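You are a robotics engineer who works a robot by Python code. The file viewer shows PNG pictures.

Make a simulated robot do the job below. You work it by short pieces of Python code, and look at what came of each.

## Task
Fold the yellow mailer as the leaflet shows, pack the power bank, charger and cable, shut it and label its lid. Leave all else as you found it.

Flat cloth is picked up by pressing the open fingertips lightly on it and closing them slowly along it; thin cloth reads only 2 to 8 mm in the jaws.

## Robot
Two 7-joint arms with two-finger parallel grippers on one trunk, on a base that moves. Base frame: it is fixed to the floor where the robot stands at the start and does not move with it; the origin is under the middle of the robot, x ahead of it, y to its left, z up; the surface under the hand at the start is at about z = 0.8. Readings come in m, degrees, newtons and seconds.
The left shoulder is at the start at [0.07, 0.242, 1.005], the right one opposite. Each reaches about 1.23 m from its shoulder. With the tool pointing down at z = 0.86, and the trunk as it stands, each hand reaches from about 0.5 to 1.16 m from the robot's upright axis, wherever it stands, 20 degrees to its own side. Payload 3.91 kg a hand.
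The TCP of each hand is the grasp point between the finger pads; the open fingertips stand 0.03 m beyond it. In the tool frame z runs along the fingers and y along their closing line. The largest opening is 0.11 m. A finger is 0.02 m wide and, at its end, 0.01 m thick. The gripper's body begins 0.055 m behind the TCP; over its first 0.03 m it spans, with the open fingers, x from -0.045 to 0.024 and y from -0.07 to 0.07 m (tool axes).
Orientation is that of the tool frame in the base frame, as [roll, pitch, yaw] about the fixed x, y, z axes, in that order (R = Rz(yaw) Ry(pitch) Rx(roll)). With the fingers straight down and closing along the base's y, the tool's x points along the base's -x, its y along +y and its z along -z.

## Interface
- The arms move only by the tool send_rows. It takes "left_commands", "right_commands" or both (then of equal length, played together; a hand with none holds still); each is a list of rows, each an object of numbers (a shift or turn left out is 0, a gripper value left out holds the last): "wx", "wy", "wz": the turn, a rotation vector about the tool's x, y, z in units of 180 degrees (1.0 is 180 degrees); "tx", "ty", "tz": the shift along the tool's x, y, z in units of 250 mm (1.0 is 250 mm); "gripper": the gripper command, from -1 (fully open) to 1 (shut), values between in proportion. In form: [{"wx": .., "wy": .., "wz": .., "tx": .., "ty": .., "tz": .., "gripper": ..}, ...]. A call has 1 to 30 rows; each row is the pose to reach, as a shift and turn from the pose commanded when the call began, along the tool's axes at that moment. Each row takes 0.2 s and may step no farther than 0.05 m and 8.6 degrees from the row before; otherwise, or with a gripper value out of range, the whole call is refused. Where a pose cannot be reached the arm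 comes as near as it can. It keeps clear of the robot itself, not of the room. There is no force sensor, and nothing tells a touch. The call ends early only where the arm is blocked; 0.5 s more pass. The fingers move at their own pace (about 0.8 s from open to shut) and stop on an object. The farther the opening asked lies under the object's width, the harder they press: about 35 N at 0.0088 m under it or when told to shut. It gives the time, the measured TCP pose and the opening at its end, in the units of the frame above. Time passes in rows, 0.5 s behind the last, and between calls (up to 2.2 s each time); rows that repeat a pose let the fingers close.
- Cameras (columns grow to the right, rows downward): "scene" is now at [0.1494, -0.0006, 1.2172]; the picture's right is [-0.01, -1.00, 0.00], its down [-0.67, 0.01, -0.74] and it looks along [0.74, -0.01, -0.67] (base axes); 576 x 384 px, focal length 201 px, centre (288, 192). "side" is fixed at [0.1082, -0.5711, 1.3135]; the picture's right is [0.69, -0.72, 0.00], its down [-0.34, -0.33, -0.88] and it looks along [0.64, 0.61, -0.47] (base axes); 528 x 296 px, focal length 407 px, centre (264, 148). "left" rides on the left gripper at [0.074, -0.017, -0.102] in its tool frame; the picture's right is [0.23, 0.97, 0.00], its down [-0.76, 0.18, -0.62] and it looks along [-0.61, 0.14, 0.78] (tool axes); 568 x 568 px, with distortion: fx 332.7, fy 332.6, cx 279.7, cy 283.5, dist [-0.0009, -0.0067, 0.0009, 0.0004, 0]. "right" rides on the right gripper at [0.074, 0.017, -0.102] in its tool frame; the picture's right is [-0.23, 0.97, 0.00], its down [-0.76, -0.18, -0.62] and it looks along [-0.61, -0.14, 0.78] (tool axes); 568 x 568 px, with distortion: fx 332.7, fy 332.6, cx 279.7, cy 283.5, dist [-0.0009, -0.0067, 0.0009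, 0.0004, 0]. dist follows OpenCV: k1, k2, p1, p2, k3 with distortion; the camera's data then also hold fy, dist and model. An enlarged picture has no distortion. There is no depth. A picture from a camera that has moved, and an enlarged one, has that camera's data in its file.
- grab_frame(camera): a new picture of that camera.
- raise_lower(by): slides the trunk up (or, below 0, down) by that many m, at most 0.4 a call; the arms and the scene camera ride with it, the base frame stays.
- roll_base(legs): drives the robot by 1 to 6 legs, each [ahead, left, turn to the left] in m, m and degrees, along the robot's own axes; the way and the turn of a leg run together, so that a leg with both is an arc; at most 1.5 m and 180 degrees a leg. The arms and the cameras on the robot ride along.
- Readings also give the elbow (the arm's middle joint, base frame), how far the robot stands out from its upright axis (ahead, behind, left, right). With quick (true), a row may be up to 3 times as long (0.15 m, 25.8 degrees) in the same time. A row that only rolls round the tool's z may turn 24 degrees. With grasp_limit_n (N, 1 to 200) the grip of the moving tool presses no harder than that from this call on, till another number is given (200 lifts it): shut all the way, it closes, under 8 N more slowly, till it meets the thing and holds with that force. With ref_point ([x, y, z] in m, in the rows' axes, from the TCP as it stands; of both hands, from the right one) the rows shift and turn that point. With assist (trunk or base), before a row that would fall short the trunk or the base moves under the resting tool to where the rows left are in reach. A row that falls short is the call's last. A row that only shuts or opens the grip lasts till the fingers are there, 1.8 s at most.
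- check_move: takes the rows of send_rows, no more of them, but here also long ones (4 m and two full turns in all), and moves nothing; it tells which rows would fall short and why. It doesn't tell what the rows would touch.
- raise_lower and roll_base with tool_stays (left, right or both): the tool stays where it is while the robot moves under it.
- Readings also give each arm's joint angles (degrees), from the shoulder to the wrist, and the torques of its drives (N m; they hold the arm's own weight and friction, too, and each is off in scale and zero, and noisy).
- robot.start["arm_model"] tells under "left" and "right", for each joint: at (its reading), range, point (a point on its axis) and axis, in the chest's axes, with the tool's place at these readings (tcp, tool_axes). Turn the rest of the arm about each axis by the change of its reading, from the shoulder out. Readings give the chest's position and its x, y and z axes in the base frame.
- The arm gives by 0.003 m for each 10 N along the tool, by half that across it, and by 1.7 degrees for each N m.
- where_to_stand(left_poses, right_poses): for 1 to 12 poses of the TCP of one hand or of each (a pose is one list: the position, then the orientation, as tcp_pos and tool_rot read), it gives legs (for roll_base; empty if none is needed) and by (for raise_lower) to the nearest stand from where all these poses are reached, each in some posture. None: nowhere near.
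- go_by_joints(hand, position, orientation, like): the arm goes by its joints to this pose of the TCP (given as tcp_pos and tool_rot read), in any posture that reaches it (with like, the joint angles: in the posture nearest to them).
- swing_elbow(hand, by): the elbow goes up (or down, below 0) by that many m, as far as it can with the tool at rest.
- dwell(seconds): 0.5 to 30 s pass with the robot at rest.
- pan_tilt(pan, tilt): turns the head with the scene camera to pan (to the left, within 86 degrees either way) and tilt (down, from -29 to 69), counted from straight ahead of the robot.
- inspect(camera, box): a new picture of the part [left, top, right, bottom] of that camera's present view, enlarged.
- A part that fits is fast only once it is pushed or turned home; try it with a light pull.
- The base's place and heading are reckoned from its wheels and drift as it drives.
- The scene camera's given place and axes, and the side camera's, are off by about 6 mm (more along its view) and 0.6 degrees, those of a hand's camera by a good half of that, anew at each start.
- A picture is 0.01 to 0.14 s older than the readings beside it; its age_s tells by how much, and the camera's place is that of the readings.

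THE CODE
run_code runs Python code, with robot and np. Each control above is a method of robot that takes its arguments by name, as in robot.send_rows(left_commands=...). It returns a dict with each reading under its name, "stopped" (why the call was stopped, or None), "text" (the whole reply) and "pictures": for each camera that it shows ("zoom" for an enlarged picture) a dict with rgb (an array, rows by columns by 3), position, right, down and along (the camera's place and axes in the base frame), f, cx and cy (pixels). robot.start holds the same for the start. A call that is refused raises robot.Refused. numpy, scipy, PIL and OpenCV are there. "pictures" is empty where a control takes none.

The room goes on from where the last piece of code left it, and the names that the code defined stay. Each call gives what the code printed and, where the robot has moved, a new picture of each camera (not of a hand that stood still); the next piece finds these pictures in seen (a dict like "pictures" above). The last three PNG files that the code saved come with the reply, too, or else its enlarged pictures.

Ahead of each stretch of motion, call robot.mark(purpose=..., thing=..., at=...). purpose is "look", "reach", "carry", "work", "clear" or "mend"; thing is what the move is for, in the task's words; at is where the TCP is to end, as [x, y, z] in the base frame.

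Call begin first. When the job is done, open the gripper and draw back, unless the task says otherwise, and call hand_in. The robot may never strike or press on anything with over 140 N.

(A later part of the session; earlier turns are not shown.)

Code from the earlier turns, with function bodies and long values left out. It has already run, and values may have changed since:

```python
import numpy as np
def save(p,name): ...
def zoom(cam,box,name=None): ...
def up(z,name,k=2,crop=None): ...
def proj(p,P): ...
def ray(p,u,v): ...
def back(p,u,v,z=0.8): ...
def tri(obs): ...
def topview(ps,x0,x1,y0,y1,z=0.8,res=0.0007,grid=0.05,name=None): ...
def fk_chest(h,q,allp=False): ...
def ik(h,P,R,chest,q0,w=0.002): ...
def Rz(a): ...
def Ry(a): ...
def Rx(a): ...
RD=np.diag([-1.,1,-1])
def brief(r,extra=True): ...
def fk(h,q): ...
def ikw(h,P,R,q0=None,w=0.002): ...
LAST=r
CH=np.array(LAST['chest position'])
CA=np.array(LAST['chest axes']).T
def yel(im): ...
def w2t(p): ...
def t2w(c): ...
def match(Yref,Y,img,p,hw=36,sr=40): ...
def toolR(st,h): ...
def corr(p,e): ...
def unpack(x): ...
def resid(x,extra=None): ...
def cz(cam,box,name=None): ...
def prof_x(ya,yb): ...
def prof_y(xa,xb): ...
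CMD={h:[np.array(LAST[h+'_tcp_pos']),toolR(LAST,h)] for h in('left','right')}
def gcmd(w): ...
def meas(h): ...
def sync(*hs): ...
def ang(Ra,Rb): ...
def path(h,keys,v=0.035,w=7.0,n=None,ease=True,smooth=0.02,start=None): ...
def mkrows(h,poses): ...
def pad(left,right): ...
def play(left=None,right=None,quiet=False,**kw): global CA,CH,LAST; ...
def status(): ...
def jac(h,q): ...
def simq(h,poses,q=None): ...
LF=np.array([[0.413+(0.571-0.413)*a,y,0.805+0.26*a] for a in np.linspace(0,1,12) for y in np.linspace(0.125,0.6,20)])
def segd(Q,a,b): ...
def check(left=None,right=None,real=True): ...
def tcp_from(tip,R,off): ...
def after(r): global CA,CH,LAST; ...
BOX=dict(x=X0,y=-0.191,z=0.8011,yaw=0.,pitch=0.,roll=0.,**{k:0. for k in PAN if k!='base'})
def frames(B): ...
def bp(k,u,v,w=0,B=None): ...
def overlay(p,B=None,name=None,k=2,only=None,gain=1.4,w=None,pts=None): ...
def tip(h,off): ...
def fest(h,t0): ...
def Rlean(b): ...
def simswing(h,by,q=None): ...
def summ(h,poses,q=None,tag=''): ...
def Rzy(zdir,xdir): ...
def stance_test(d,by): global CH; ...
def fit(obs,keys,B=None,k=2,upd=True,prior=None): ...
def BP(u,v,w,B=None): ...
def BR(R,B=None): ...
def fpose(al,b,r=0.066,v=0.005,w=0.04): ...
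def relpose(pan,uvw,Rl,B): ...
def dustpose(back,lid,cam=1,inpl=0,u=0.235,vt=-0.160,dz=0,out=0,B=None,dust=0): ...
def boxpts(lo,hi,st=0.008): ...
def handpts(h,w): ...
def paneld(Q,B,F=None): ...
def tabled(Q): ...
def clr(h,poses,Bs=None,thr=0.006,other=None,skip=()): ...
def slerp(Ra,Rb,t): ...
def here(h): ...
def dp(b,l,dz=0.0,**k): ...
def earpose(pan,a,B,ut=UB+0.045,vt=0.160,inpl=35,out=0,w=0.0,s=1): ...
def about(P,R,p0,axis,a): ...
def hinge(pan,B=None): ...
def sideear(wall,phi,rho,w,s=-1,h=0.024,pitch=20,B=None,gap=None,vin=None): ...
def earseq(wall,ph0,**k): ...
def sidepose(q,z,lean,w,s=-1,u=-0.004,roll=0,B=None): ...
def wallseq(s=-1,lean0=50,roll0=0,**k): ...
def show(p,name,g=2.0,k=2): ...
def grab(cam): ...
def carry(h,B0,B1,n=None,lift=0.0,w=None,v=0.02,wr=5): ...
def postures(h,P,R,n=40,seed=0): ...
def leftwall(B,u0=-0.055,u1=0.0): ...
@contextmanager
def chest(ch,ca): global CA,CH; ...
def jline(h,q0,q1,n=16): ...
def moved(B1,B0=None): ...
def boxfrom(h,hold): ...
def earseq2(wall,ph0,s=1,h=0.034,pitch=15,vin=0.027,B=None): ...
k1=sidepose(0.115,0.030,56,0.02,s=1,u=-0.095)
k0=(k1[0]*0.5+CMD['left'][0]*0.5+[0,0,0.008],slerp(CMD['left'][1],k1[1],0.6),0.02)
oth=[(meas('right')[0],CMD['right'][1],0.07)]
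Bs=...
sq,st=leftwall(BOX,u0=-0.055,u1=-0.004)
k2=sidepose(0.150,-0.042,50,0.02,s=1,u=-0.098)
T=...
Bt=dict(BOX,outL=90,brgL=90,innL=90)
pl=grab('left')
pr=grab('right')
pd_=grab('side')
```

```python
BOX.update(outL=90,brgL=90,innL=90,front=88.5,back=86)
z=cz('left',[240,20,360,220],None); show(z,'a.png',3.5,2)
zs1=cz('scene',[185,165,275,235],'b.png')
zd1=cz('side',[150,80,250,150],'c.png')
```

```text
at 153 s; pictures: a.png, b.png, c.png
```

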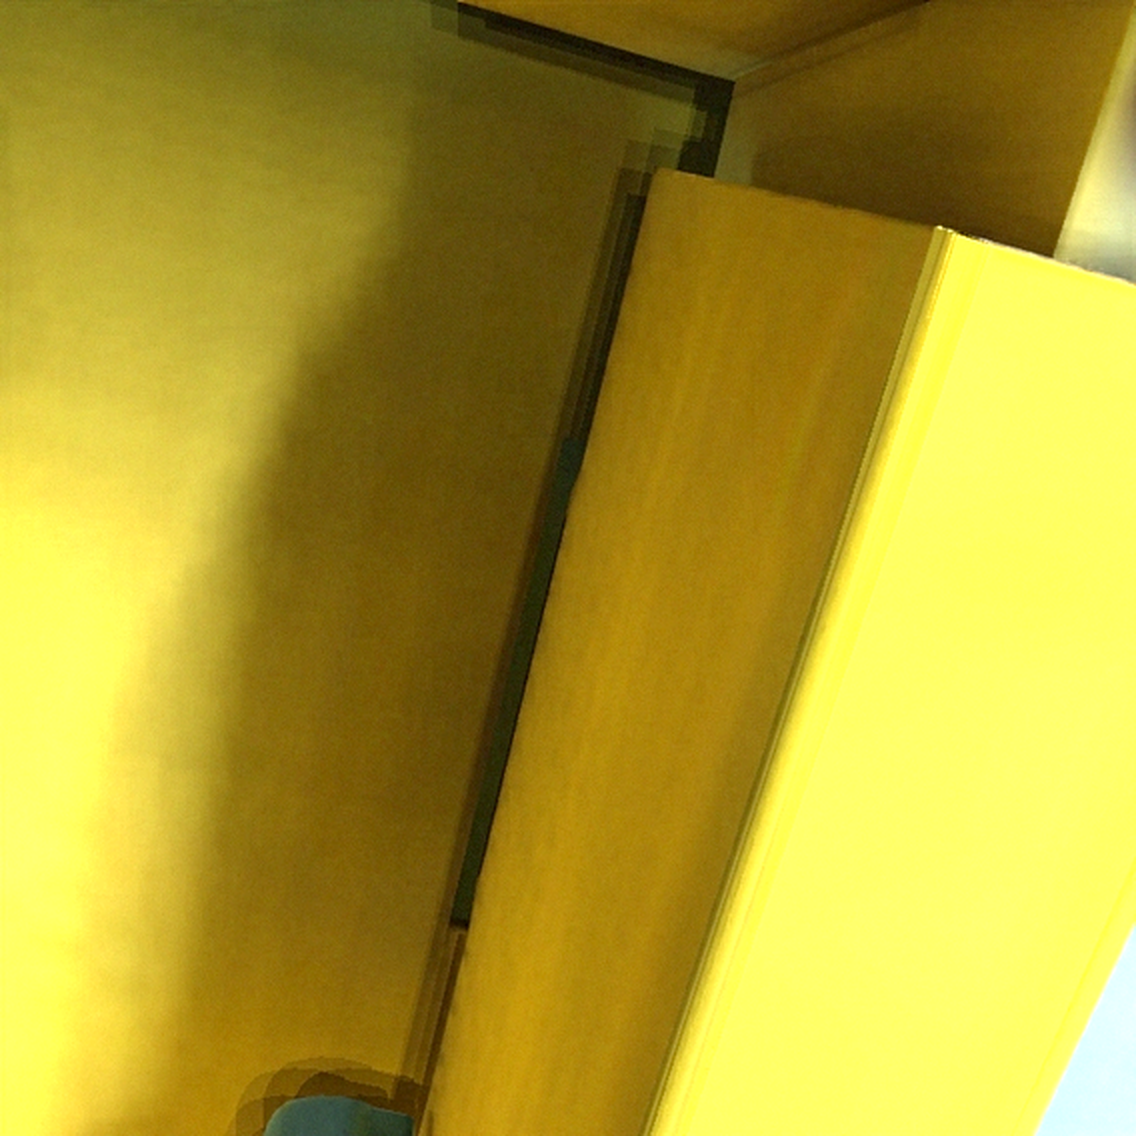

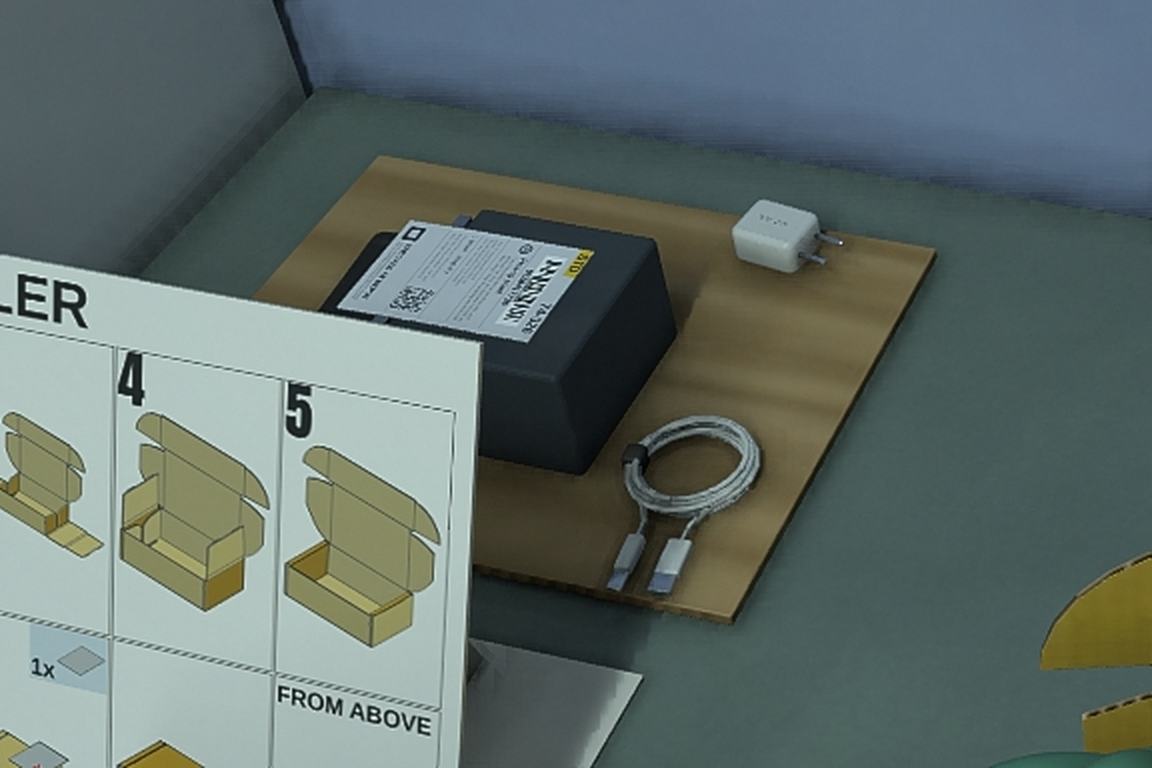

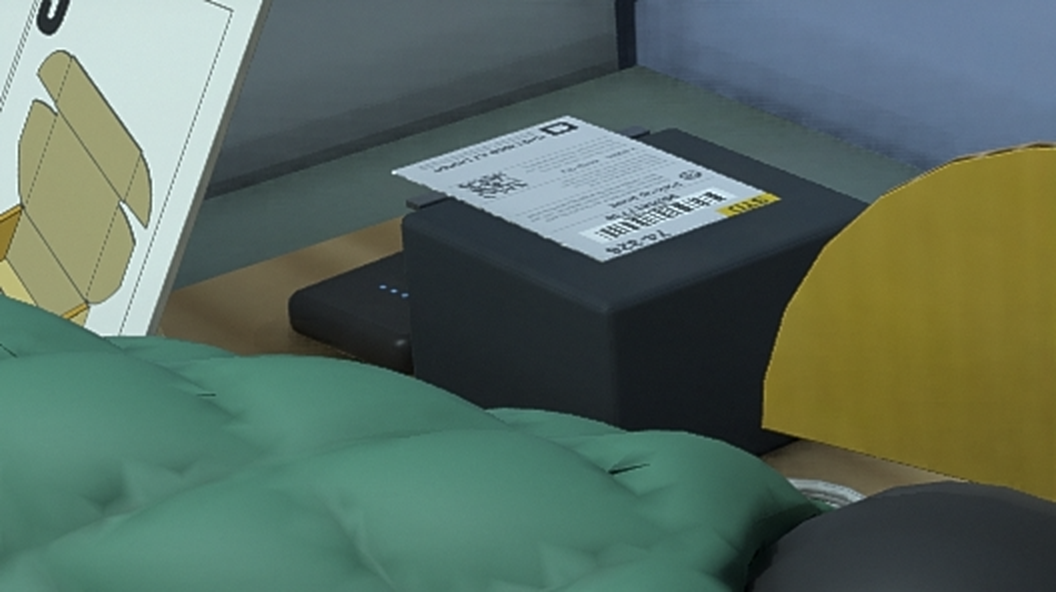

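```python
def T2(*obs): return tri([(p,u/2,v/2) for p,u,v in obs])
for n,a_,b_ in (('label FR',(528,342),(602,262)),('label BR',(594,251),(781,198)),('label BL',(411,220),(572,116)),('label FL',(337,306),(391,171)),('block top FR',(556,379),(609,309)),('block top BL',(482,210),(668,128))):
    try: print(n,T2((zs1,*a_),(zd1,*b_)))
    except Exception as e: print(e)
```

```text
label FR (array([0.7386, 0.2375, 0.8851]), [0.0003, 0.0003])
label BR (array([0.8157, 0.2382, 0.8849]), [0.0, 0.0])
label BL (array([0.8182, 0.3532, 0.8826]), [0.0007, 0.0007])
label FL (array([0.7402, 0.3526, 0.884 ]), [0.0002, 0.0002])
block top FR (array([0.7195, 0.2115, 0.8824]), [0.0002, 0.0002])
block top BL (array([0.8334, 0.3173, 0.8841]), [0.0002, 0.0002])
at 153 s; pictures: none, as the robot has not moved
```

```python
for z in (0.820,0.825,0.830):
    print(z,'scene',[np.round(back(zs1,u/2,v/2,z),4) for u,v in ((378,233),(320,312),(392,233))],'side',[np.round(back(zd1,u/2,v/2,z),4) for u,v in ((291,296),(408,337),(402,252))])
print('pb bottom',[np.round(back(zd1,u/2,v/2,0.806),4) for u,v in ((291,326),(408,369))])
print('board',[np.round(back(zs1,u/2,v/2,0.806),4) for u,v in ((378,156),(936,248),(734,616))])
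print('block foot',[np.round(back(zs1,u/2,v/2,0.806),4) for u,v in ((584,473),(677,338))])
topview(zs1,0.62,1.0,0.05,0.55,z=0.812,res=0.0005,name='a.png')
topview(zs1,0.86,1.0,0.10,0.28,z=0.834,res=0.0002,grid=0.02,name='b.png')
```

```text
0.82 scene [array([0.8659, 0.4216, 0.82  ]), array([0.7933, 0.416 , 0.82  ]), array([0.868 , 0.4133, 0.82  ])] side [array([0.7353, 0.4154, 0.82  ]), array([0.7432, 0.3561, 0.82  ]), array([0.788 , 0.4205, 0.82  ])]
0.825 scene [array([0.8609, 0.4171, 0.825 ]), array([0.7886, 0.4115, 0.825 ]), array([0.863 , 0.4088, 0.825 ])] side [array([0.729 , 0.4054, 0.825 ]), array([0.7367, 0.3467, 0.825 ]), array([0.7811, 0.4104, 0.825 ])]
0.83 scene [array([0.8558, 0.4126, 0.83  ]), array([0.784 , 0.4071, 0.83  ]), array([0.8579, 0.4044, 0.83  ])] side [array([0.7226, 0.3954, 0.83  ]), array([0.7303, 0.3373, 0.83  ]), array([0.7742, 0.4004, 0.83  ])]
pb bottom [array([0.7373, 0.4206, 0.806 ]), array([0.7445, 0.3599, 0.806 ])]
board [array([0.9494, 0.4756, 0.806 ]), array([0.9512, 0.0953, 0.806 ]), array([0.6514, 0.0934, 0.806 ])]
block foot [array([0.7247, 0.2151, 0.806 ]), array([0.8375, 0.2132, 0.806 ])]
at 153 s; pictures: a.png, b.png
```

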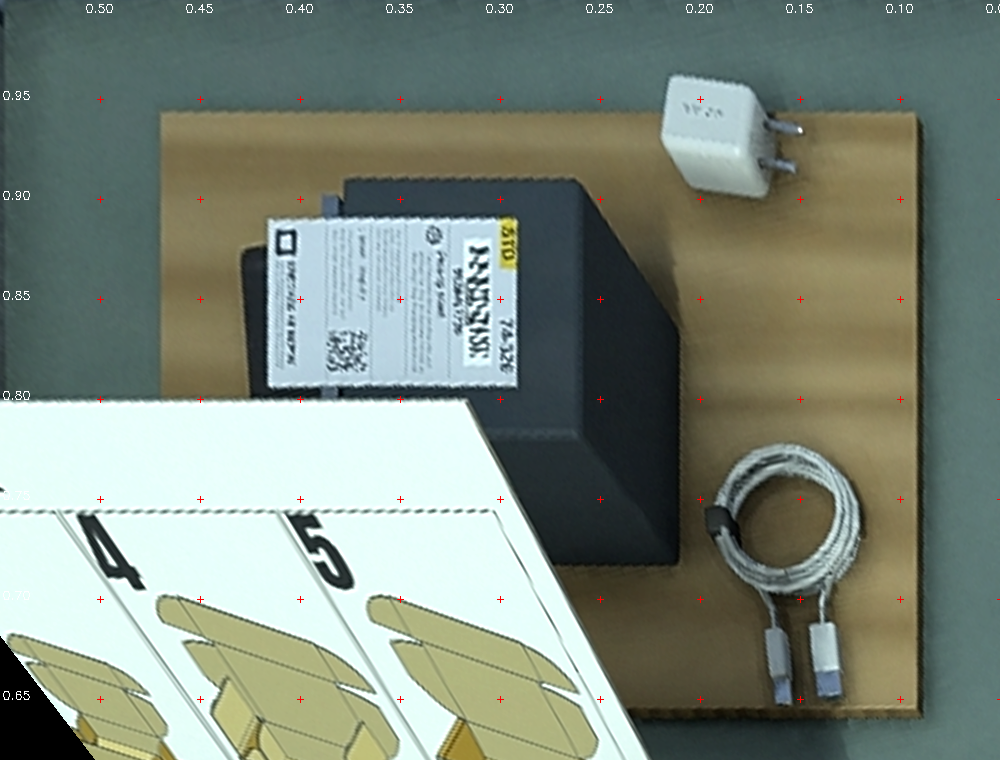

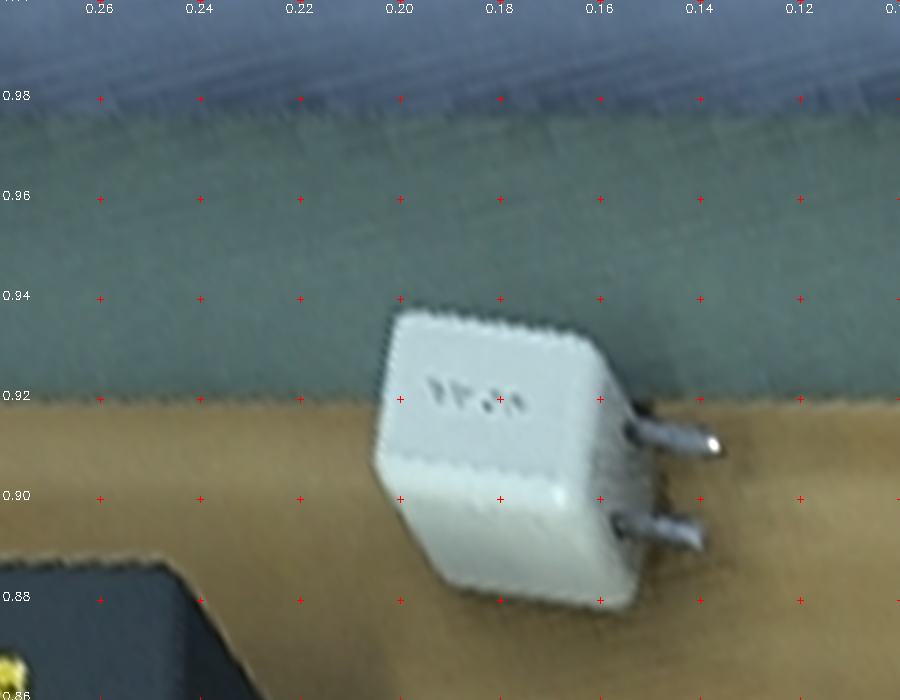

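```python
print(LF.min(0),LF.max(0),len(LF))
print('table BL',back(zs1,315/2,88/2,0.8), back(zs1,135/2,278/2,0.8))
def stand(bx,by,bh,dz=0):
    x0,y0,h0=LAST['robot x, y, heading']; Q=Rz(bh-h0); t=np.array([bx,by,dz])-Q@np.array([x0,y0,0]); return Q,t
def ride(pose,Q,t): return (Q@pose[0]+t,Q@pose[1],pose[2])
def RV(yaw): return Rz(yaw)@RD      # vertical hand, camera toward robot turned by yaw
L0=(BP(-0.004,0.1185,0.135),CMD['left'][1],0.03)
for bx,by,bh in ((0,-0.27,0),(0,-0.2,0),(0.02,-0.24,8),(0.03,-0.27,0)):
    Q,t=stand(bx,by,bh)
    L1=(np.array([0.40,-0.08,1.02]),RV(20),0.06)
    q0=simq('left',path('left',[L0,L1]))[-1][0]
    with chest(Q@CH+t,Q@CA):
        s0=ride(L1,Q,t); print('stand',bx,by,bh,np.round(s0[0],3))
        for sw in (0,0.15):
            q=simswing('left',sw,q0) if sw else q0
            pb=[(np.array([0.74,0.03,1.02]),RV(5),0.08),(np.array([0.83,0.385,0.98]),RV(5),0.08),(np.array([0.835,0.385,0.84]),RV(5),0.08)]
            r1=path('left',pb,start=s0); q=summ('left',r1,q,f'  sw{sw} bank')
            r2=path('left',[(np.array([0.83,0.39,0.97]),RV(5),0.06),(np.array([0.72,0.02,0.98]),RV(-20),0.06),(np.array([0.42,-0.05,0.98]),RV(-60),0.06),(BP(-0.03,0.0,0.16),RV(-70),0.06),(BP(-0.03,-0.03,0.035),RV(-70),0.06)],start=r1[-1]); q=summ('left',r2,q,'     place')
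```

```text
[0.413 0.125 0.805] [0.571 0.6   1.065] 240
table BL [1.0124 0.5626 0.8   ] [0.8116 0.5606 0.8   ]
stand 0 -0.27 0 [ 0.599 -0.131  1.02 ]
  sw0 bank left 23 end [ 51.  48. -68.  49.  76. -67.   5.] margin [115.  68.  73.  27.  88.  24. 100.] err 0.0 elb [0.38 0.35 1.23] leaf 0.02 maxstep 4.0
     place left 38 end [ 44.  19. -92. 106.  43. -86.  19.] margin [110.  42.  55.  10.  88.  20. 144.] err 0.0 elb [0.43 0.11 1.09] leaf 0.029 maxstep 4.0
  sw0.15 bank left 23 end [  65.   49. -101.   49.   97.  -57.    5.] margin [91. 69. 42. 27. 67. 42. 92.] err 0.0 elb [0.41 0.35 1.3 ] leaf 0.057 maxstep 4.0
     place left 38 end [  63.   15. -113.  106.   54.  -71.   33.] margin [ 92.  38.  31.  10.  68.  38. 136.] err 0.0 elb [0.53 0.07 1.21] leaf 0.066 maxstep 4.0
stand 0 -0.2 0 [ 0.599 -0.061  1.02 ]
  sw0 bank left 21 end [ 50.  48. -69.  57.  73. -68.  13.] margin [115.  68.  73.  27.  90.  24. 100.] err 0.0 elb [0.38 0.41 1.23] leaf 0.016 maxstep 4.0
     place left 38 end [ 45.  11. -94. 100.  45. -86.  22.] margin [111.  34.  53.  11.  90.  20. 139.] err 0.0 elb [0.45 0.11 1.09] leaf 0.026 maxstep 4.0
  sw0.15 bank left 21 end [  66.   48. -102.   57.   93.  -57.   15.] margin [91. 68. 42. 27. 71. 42. 92.] err 0.0 elb [0.42 0.42 1.3 ] leaf 0.06 maxstep 4.0
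     place left 38 end [  63.    7. -113.  100.   57.  -71.   34.] margin [ 93.  30.  31.  11.  72.  38. 132.] err 0.0 elb [0.54 0.07 1.21] leaf 0.066 maxstep 4.0
stand 0.02 -0.24 8 [ 0.594 -0.019  1.02 ]
  sw0 bank left 21 end [ 54.  39. -71.  51.  71. -69.   7.] margin [112.  62.  73.  28.  92.  24. 101.] err 0.0 elb [0.37 0.37 1.22] leaf 0.011 maxstep 5.0
     place left 38 end [ 45.   9. -97. 102.  44. -87.  19.] margin [111.  32.  50.  11.  92.  19. 143.] err 0.0 elb [0.42 0.11 1.08] leaf 0.02 maxstep 4.0
  sw0.15 bank left 21 end [  67.   40. -101.   51.   92.  -59.    9.] margin [91. 63. 42. 28. 72. 42. 93.] err 0.0 elb [0.4  0.38 1.29] leaf 0.05 maxstep 5.0
     place left 38 end [  62.    4. -115.  102.   56.  -72.   31.] margin [ 92.  27.  30.  11.  72.  37. 136.] err 0.0 elb [0.52 0.08 1.2 ] leaf 0.06 maxstep 4.0
stand 0.03 -0.27 0 [ 0.629 -0.131  1.02 ]
  sw0 bank left 22 end [ 49.  52. -69.  56.  76. -67.   8.] margin [115.  69.  73.  27.  88.  24. 100.] err 0.0 elb [0.38 0.37 1.24] leaf 0.022 maxstep 4.0
     place left 38 end [ 42.  19. -93. 108.  41. -87.  21.] margin [108.  42.  54.   7.  88.  19. 142.] err 0.0 elb [0.45 0.11 1.08] leaf 0.032 maxstep 5.0
  sw0.15 bank left 22 end [  66.   52. -103.   56.   96.  -55.    9.] margin [91. 69. 42. 27. 68. 42. 92.] err 0.0 elb [0.42 0.37 1.31] leaf 0.064 maxstep 4.0
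     place left 38 end [  62.   15. -114.  108.   52.  -72.   36.] margin [ 92.  38.  30.   7.  69.  37. 133.] err 0.0 elb [0.56 0.07 1.2 ] leaf 0.066 maxstep 5.0
at 153 s; pictures: none, as the robot has not moved
```

```python
Pl,Rl=CMD['left']; Pr,Rr=CMD['right']
L_=[(Pl,Rl,0.022),(Pl+[0,0,0.010],Rl,0.032)]
L1=(np.array([0.375,0.0,1.0]),RV(21),0.075)
L_+=path('left',[(Pl+[0,0,0.092],Rl,0.034),(np.array([0.385,-0.15,0.975]),Rl,0.05),L1],start=L_[-1],smooth=0.006)
R1=(np.array([0.36,-0.64,1.0]),Rr,0.05)
R_=[CMD['right']+[0.07]]*2; R_=[tuple(a) for a in R_]
R_+=path('right',[(Pr+[0,0,0.115],Rr,0.06),R1],smooth=0.008)
l,r_=pad(L_,R_); clr('left',l[2:],other=r_[2:],thr=0.008); clr('right',r_[3:],thr=0.008); q0=summ('left',L_); summ('right',R_)
q1=simswing('left',0.14,q0); print(q1,fk('left',q1)[2][3])
for f in (0.25,0.5,0.75,1):
    x0,y0,h0=LAST['robot x, y, heading']; Q,t=stand(x0+(0-x0)*f,y0+(-0.24-y0)*f,h0+(2-h0)*f)
    with chest(Q@CH+t,Q@CA):
        s=ride(L1,Q,t); summ('left',[s],q1,f'{f} {np.round(s[0],3)}'); clr('left',[s],thr=0.04); s2=ride(R1,Q,t); clr('right',[s2],thr=0.04)
print(s2[0])
```

```text
left 14 end [ 49.  53. -74. 118.  61. -86.  68.] margin [110.  49.  64.  25. 103.  24.  92.] err 0.0 elb [0.01 0.34 1.24] leaf 0.141 maxstep 3.0
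 right 15 end [   5.   77.  -40.  136. -125.   77. -129.] margin [71. 61. 93.  8. 24. 18. 38.] err 0.0 elb [ 0.18 -1.09  1.32] leaf 0.453 maxstep 5.0
[  78.09     52.5752 -108.8786  118.3332   69.2461  -69.1817   75.6081] [0.079  0.3564 1.3798]
0.25 [0.432 0.003 1.   ] left 1 end [  78.   53. -109.  118.   69.  -69.   76.] margin [92. 76. 38. 26. 95. 46. 96.] err 0.0 elb [0.16 0.38 1.38] leaf 0.103 maxstep 0
0.5 [0.486 0.004 1.   ] left 1 end [  78.   53. -109.  118.   69.  -69.   76.] margin [92. 76. 38. 26. 95. 46. 96.] err 0.0 elb [0.24 0.39 1.38] leaf 0.073 maxstep 0
0.75 [0.539 0.004 1.   ] left 1 end [  78.   53. -109.  118.   69.  -69.   76.] margin [92. 76. 38. 26. 95. 46. 96.] err 0.0 elb [0.31 0.41 1.38] leaf 0.055 maxstep 0
1 [0.589 0.003 1.   ] left 1 end [  78.   53. -109.  118.   69.  -69.   76.] margin [92. 76. 38. 26. 95. 46. 96.] err 0.0 elb [0.39 0.42 1.38] leaf 0.053 maxstep 0
[ 0.419  -0.6138  1.    ]
at 153 s; pictures: none, as the robot has not moved
```

```python
R1=(np.array([0.39,-0.64,0.98]),Rr,0.05)
R_=[(Pr,Rr,0.07)]*2+path('right',[(Pr+[0,0,0.115],Rr,0.06),R1],smooth=0.008)
robot.mark(purpose='clear',thing='yellow mailer',at=[float(x) for x in L1[0]])
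play(L_,R_)
pl=grab('left'); pr=grab('right'); pd_=grab('side'); ps=grab('scene')
overlay(pd_,name='c.png'); zb=cz('scene',[270,195,375,300]); overlay(zb,name='a.png'); overlay(pr,name='b.png',gain=2.0)
```

```text
left P [0.3766 0.0014 1.0019] err mm [1.6 1.4 1.9] rot err [-0.1 -0.1 -0.1] w 0.0747 q [49.7, 53.7, -74.1, 119.3, 61.2, -85.9, 68.1] elb [0.0075, 0.3405, 1.2469]
right P [ 0.3901 -0.6367  0.9799] err mm [ 0.1  3.3 -0.1] rot err [ 0.   0.4 -0.2] w 0.0499 q [7.6, 74.9, -41.7, 132.6, -124.7, 77.1, -130.5] elb [0.1867, -1.0764, 1.3015]
t 157.3 chest [-0.1307, -0.3828, 1.464]
at 157 s; pictures: scene, right, left, side, c.png, a.png, b.png
```

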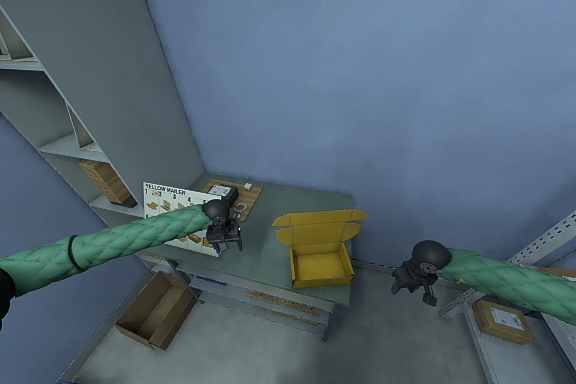

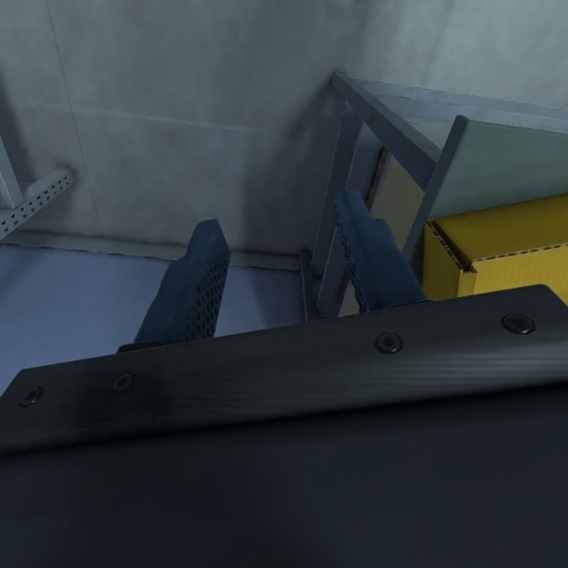

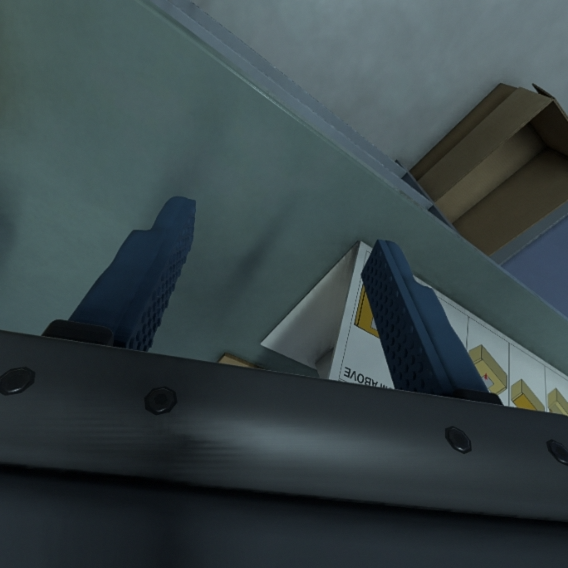

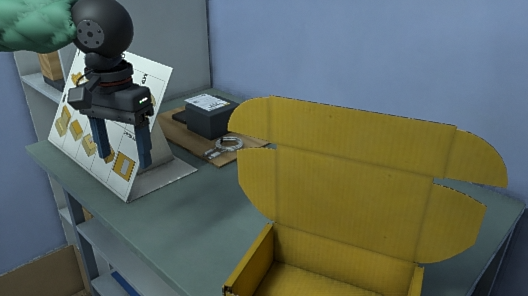

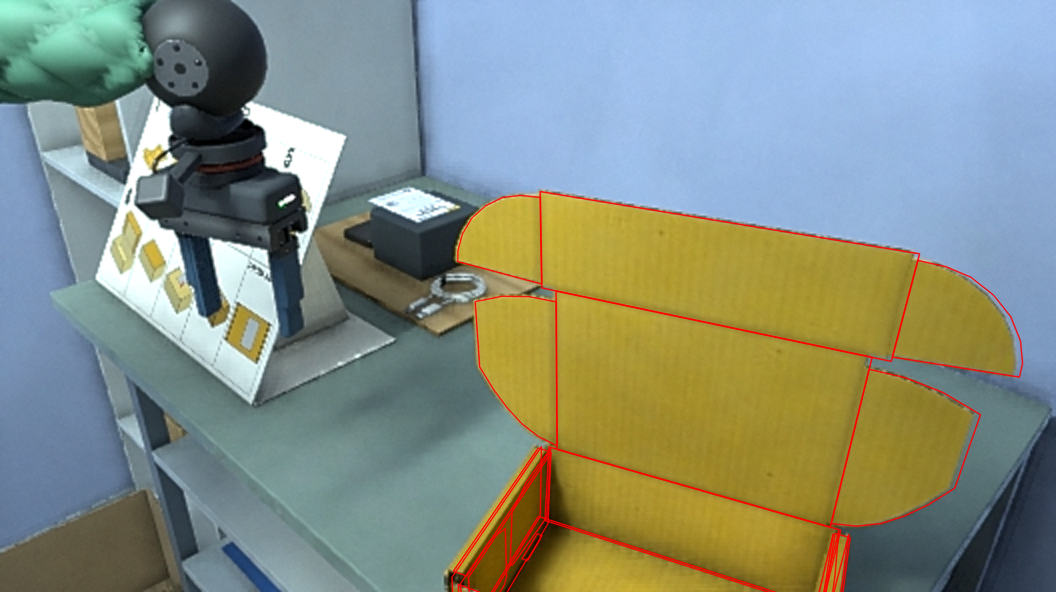

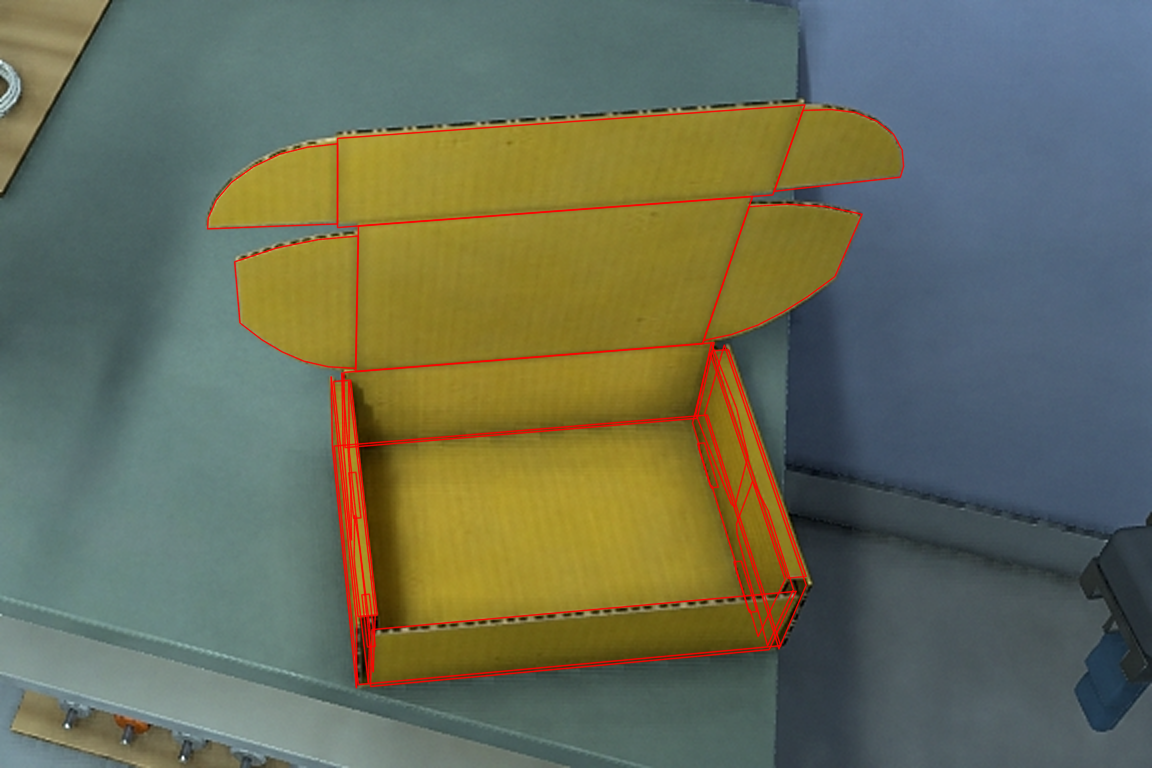

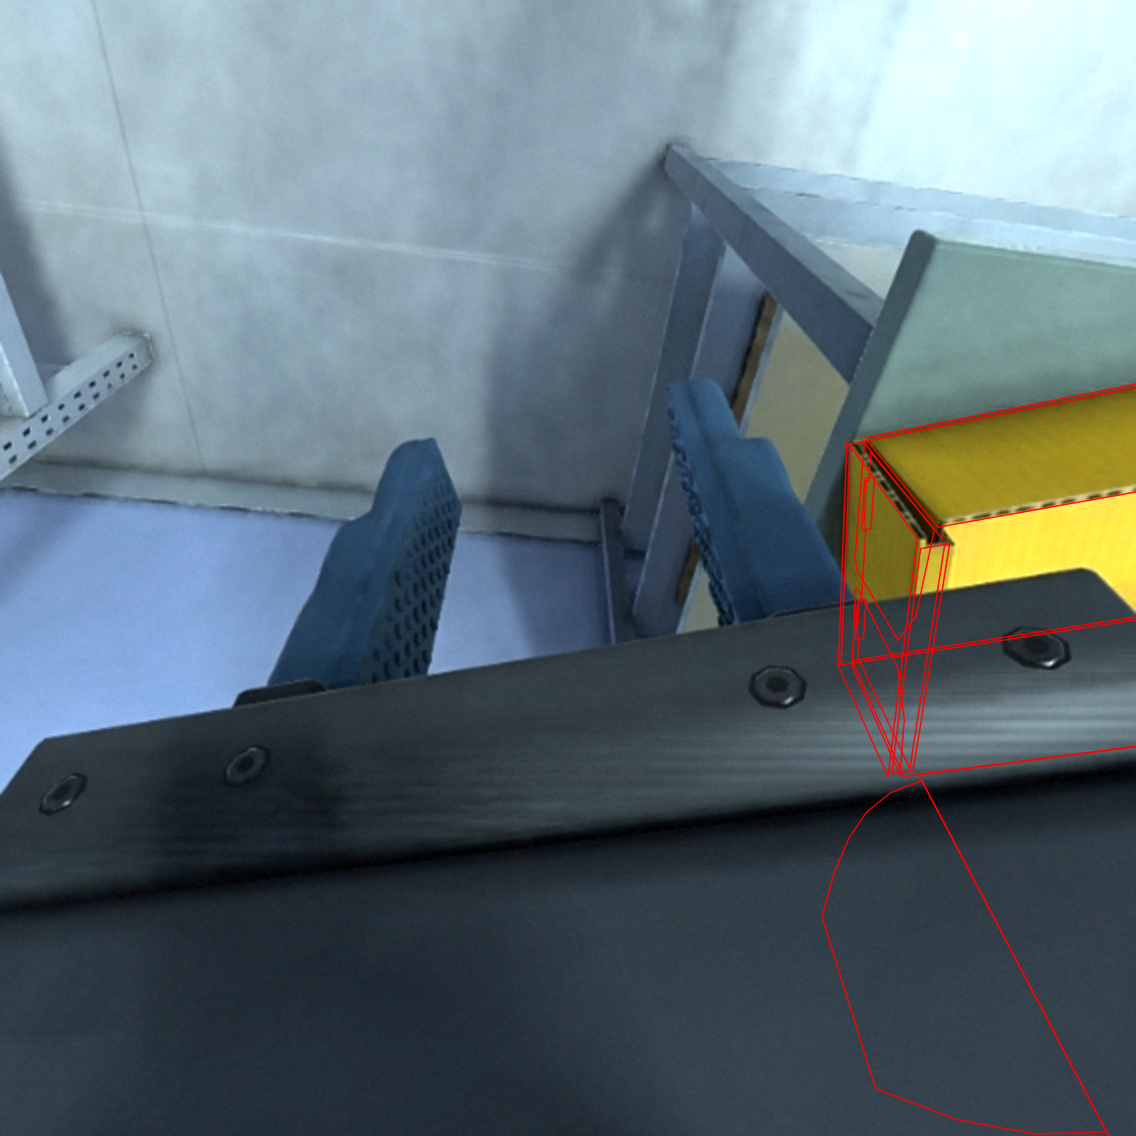

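```python
z=cz('right',[405,205,495,295],None); show(z,'a.png',1.8,2); zgapR=z
z=cz('side',[205,210,305,296],None); show(z,'b.png',1.8,2)
z=cz('scene',[280,245,320,295],None); show(z,'c.png',1.8,2)
```

```text
at 157 s; pictures: a.png, b.png, c.png
```

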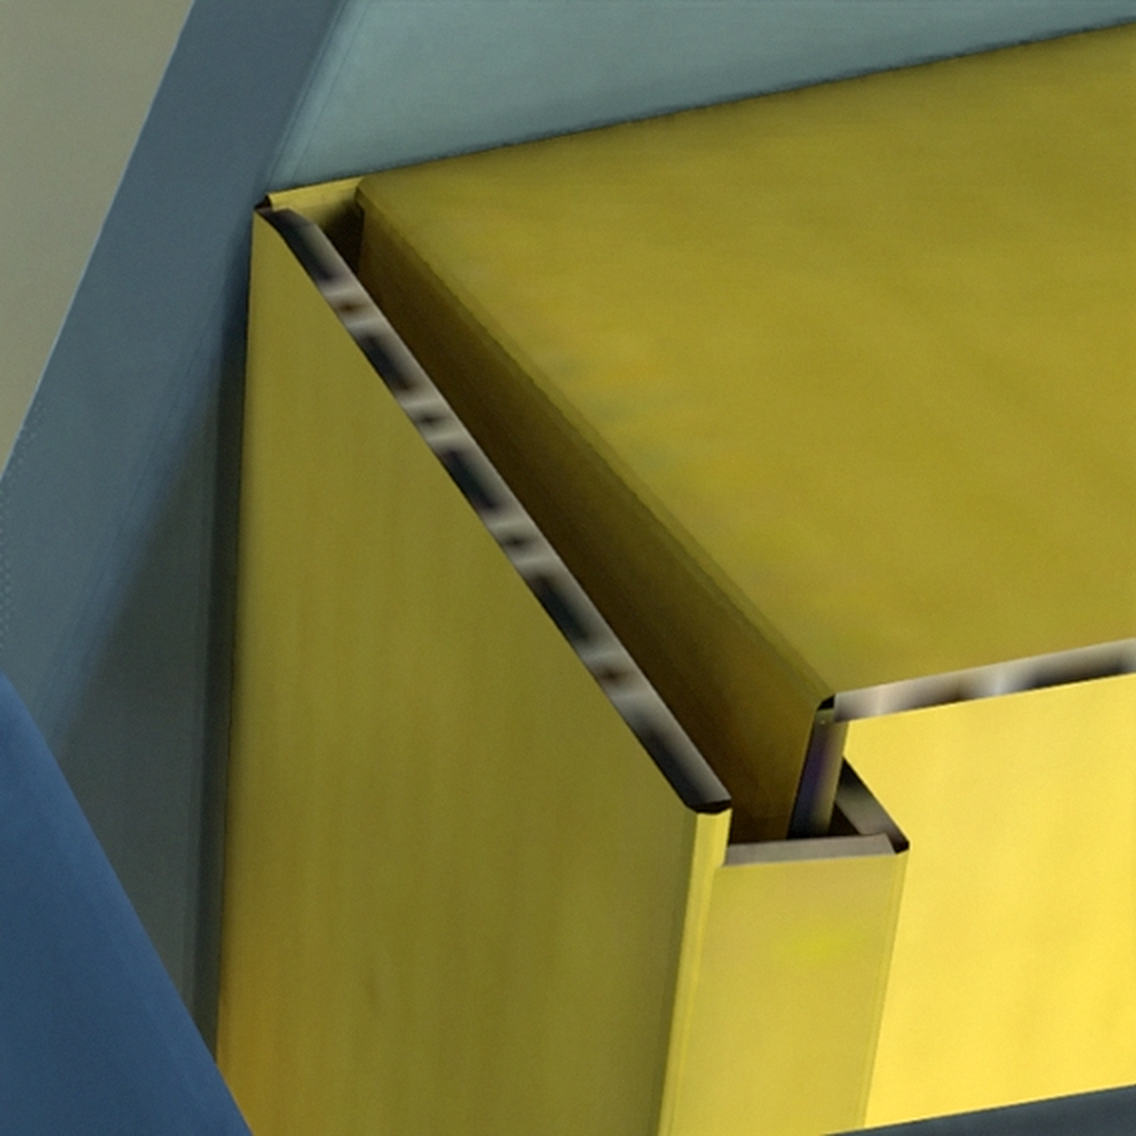

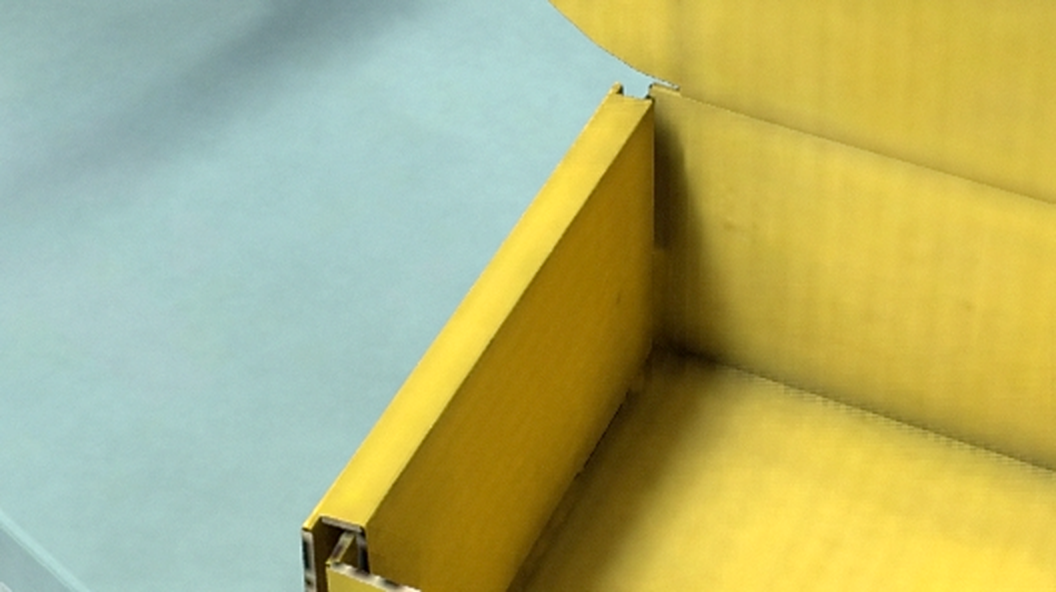

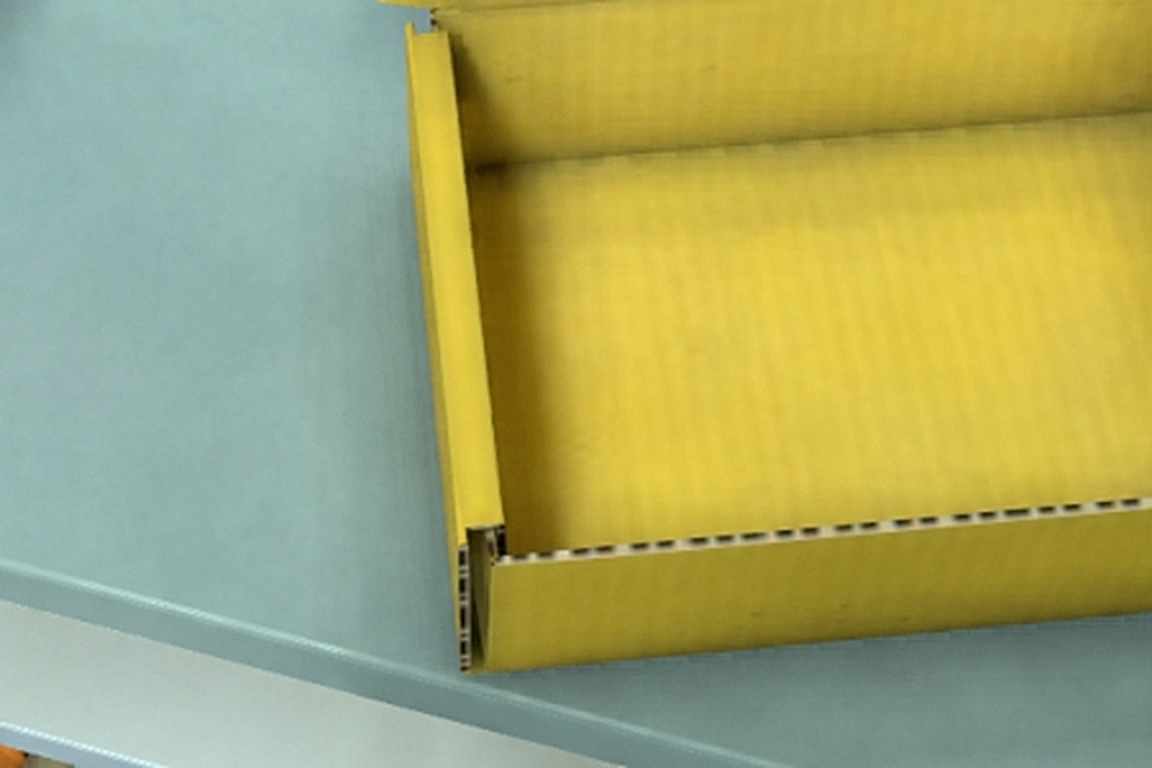

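```python
def leg_to(bx,by,bh):
    x0,y0,h0=LAST['robot x, y, heading']; th=bh-h0; dl=Rz(-h0)@np.array([bx-x0,by-y0,0]); k=1 if abs(th)<1e-3 else np.radians(th/2)/np.sin(np.radians(th/2))
    tw=Rz(-th/2)@dl*k; return [float(tw[0]),float(tw[1]),float(th)]
ps0=cz('scene',[130,160,400,320]); pd0=grab('side')
robot.mark(purpose='reach',thing='power bank',at=[0.59,0.0,1.0])
r=robot.swing_elbow(hand='left',by=0.10); after(r); print(r['stopped']); status()
lg=leg_to(0.0,-0.24,2); print(lg)
r=robot.roll_base(legs=[lg]); after(r); print(r['stopped'],r['robot x, y, heading']); sync('left','right'); status()
ps=grab('scene'); overlay(ps,name='a.png')
```

```text
None
left P [0.3767 0.0014 1.0018] err mm [1.7 1.4 1.8] rot err [-0.1 -0.1 -0.1] w 0.0747 q [70.7, 54.4, -99.4, 119.3, 66.8, -73.9, 74.0] elb [0.0539, 0.3614, 1.3448]
right P [ 0.3899 -0.6368  0.979 ] err mm [-0.1  3.2 -1. ] rot err [ 0.   0.4 -0.2] w 0.0499 q [7.5, 74.9, -41.8, 132.6, -124.8, 77.0, -130.5] elb [0.1873, -1.0788, 1.3053]
t 159.0 chest [-0.1301, -0.3809, 1.463]
[0.15812988077920123, 0.11642875343150898, -14.100000000000001]
None [-0.0058, -0.2437, 1.8]
left P [0.5949 0.0012 1.0011] err mm [0. 0. 0.] rot err [0. 0. 0.] w 0.0747 q [70.6, 54.3, -99.4, 119.2, 66.9, -73.9, 73.9] elb [0.371, 0.4283, 1.346]
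right P [ 0.4481 -0.6192  0.9794] err mm [0. 0. 0.] rot err [0. 0. 0.] w 0.0499 q [7.6, 74.8, -41.8, 132.6, -124.8, 77.1, -130.5] elb [0.1396, -0.9957, 1.3068]
t 161.5 chest [0.0084, -0.2418, 1.464]
at 161 s; pictures: scene, right, left, side, a.png
```

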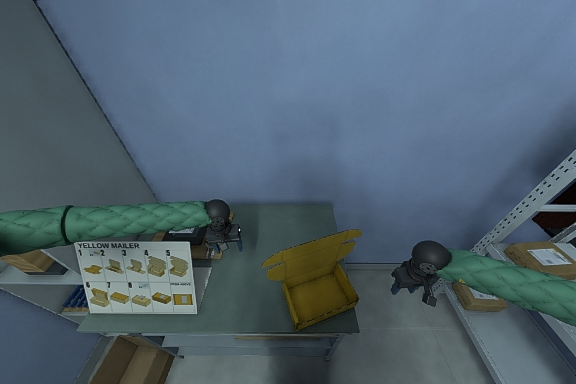

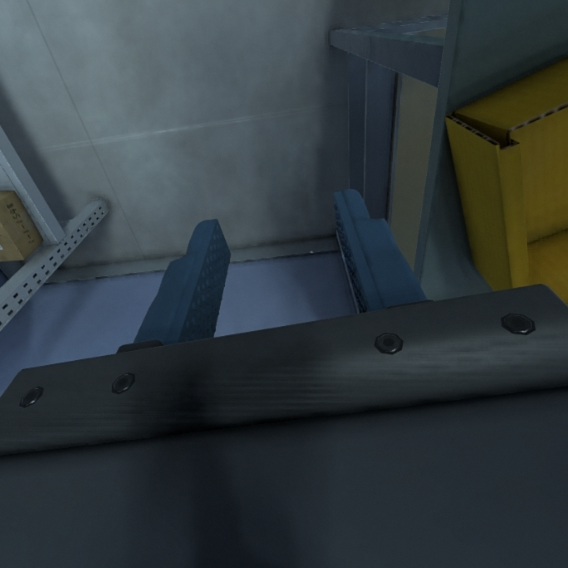

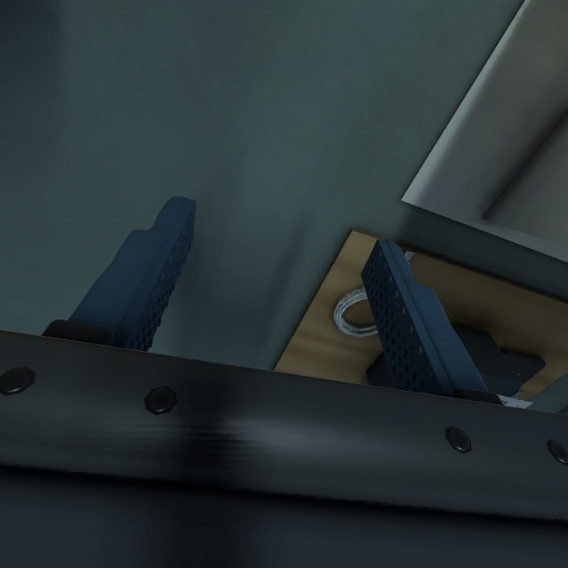

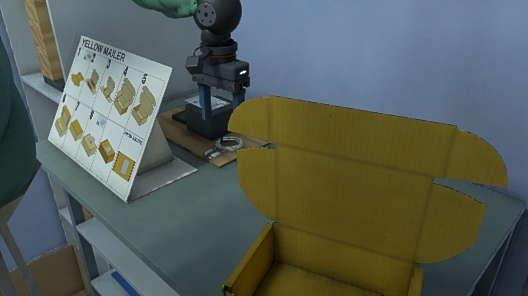

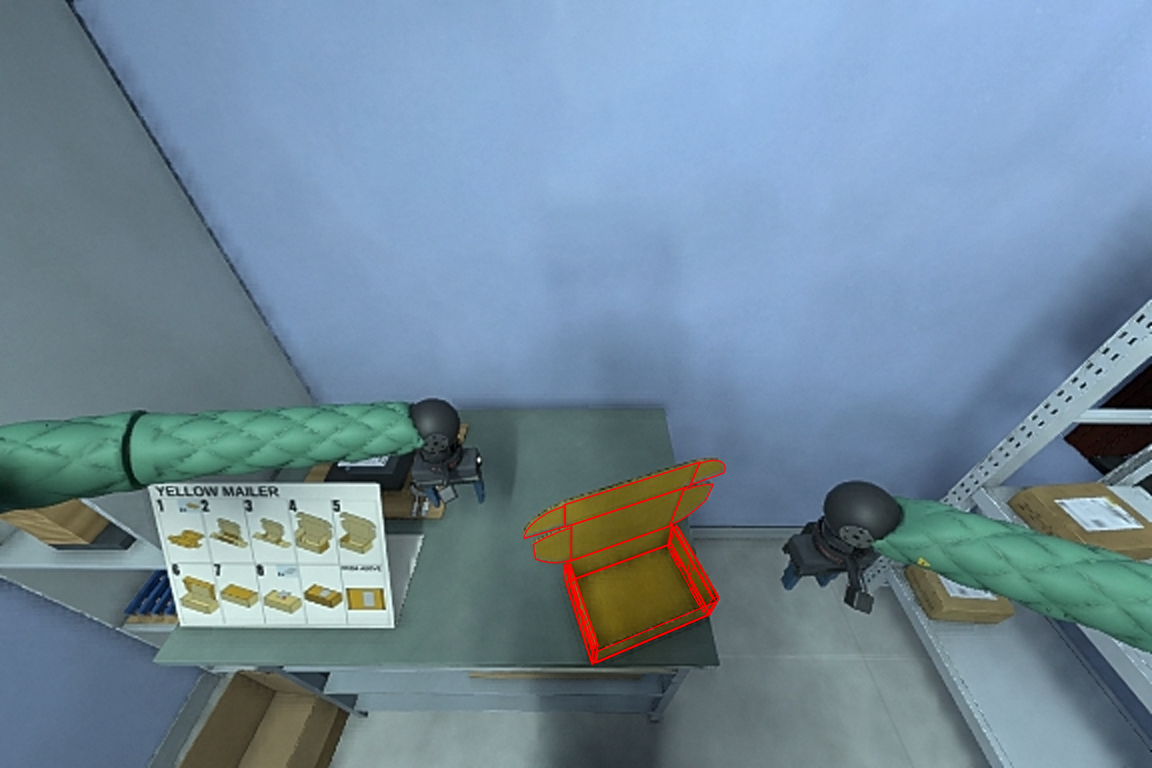

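```python
zl1=cz('scene',[84,279,140,314],'a.png'); zl2=cz('scene',[140,279,198,314],'b.png')
zpb=cz('left',[440,300,568,428]); show(zpb,'c.png',3,2)
```

```text
at 161 s; pictures: a.png, b.png, c.png
```

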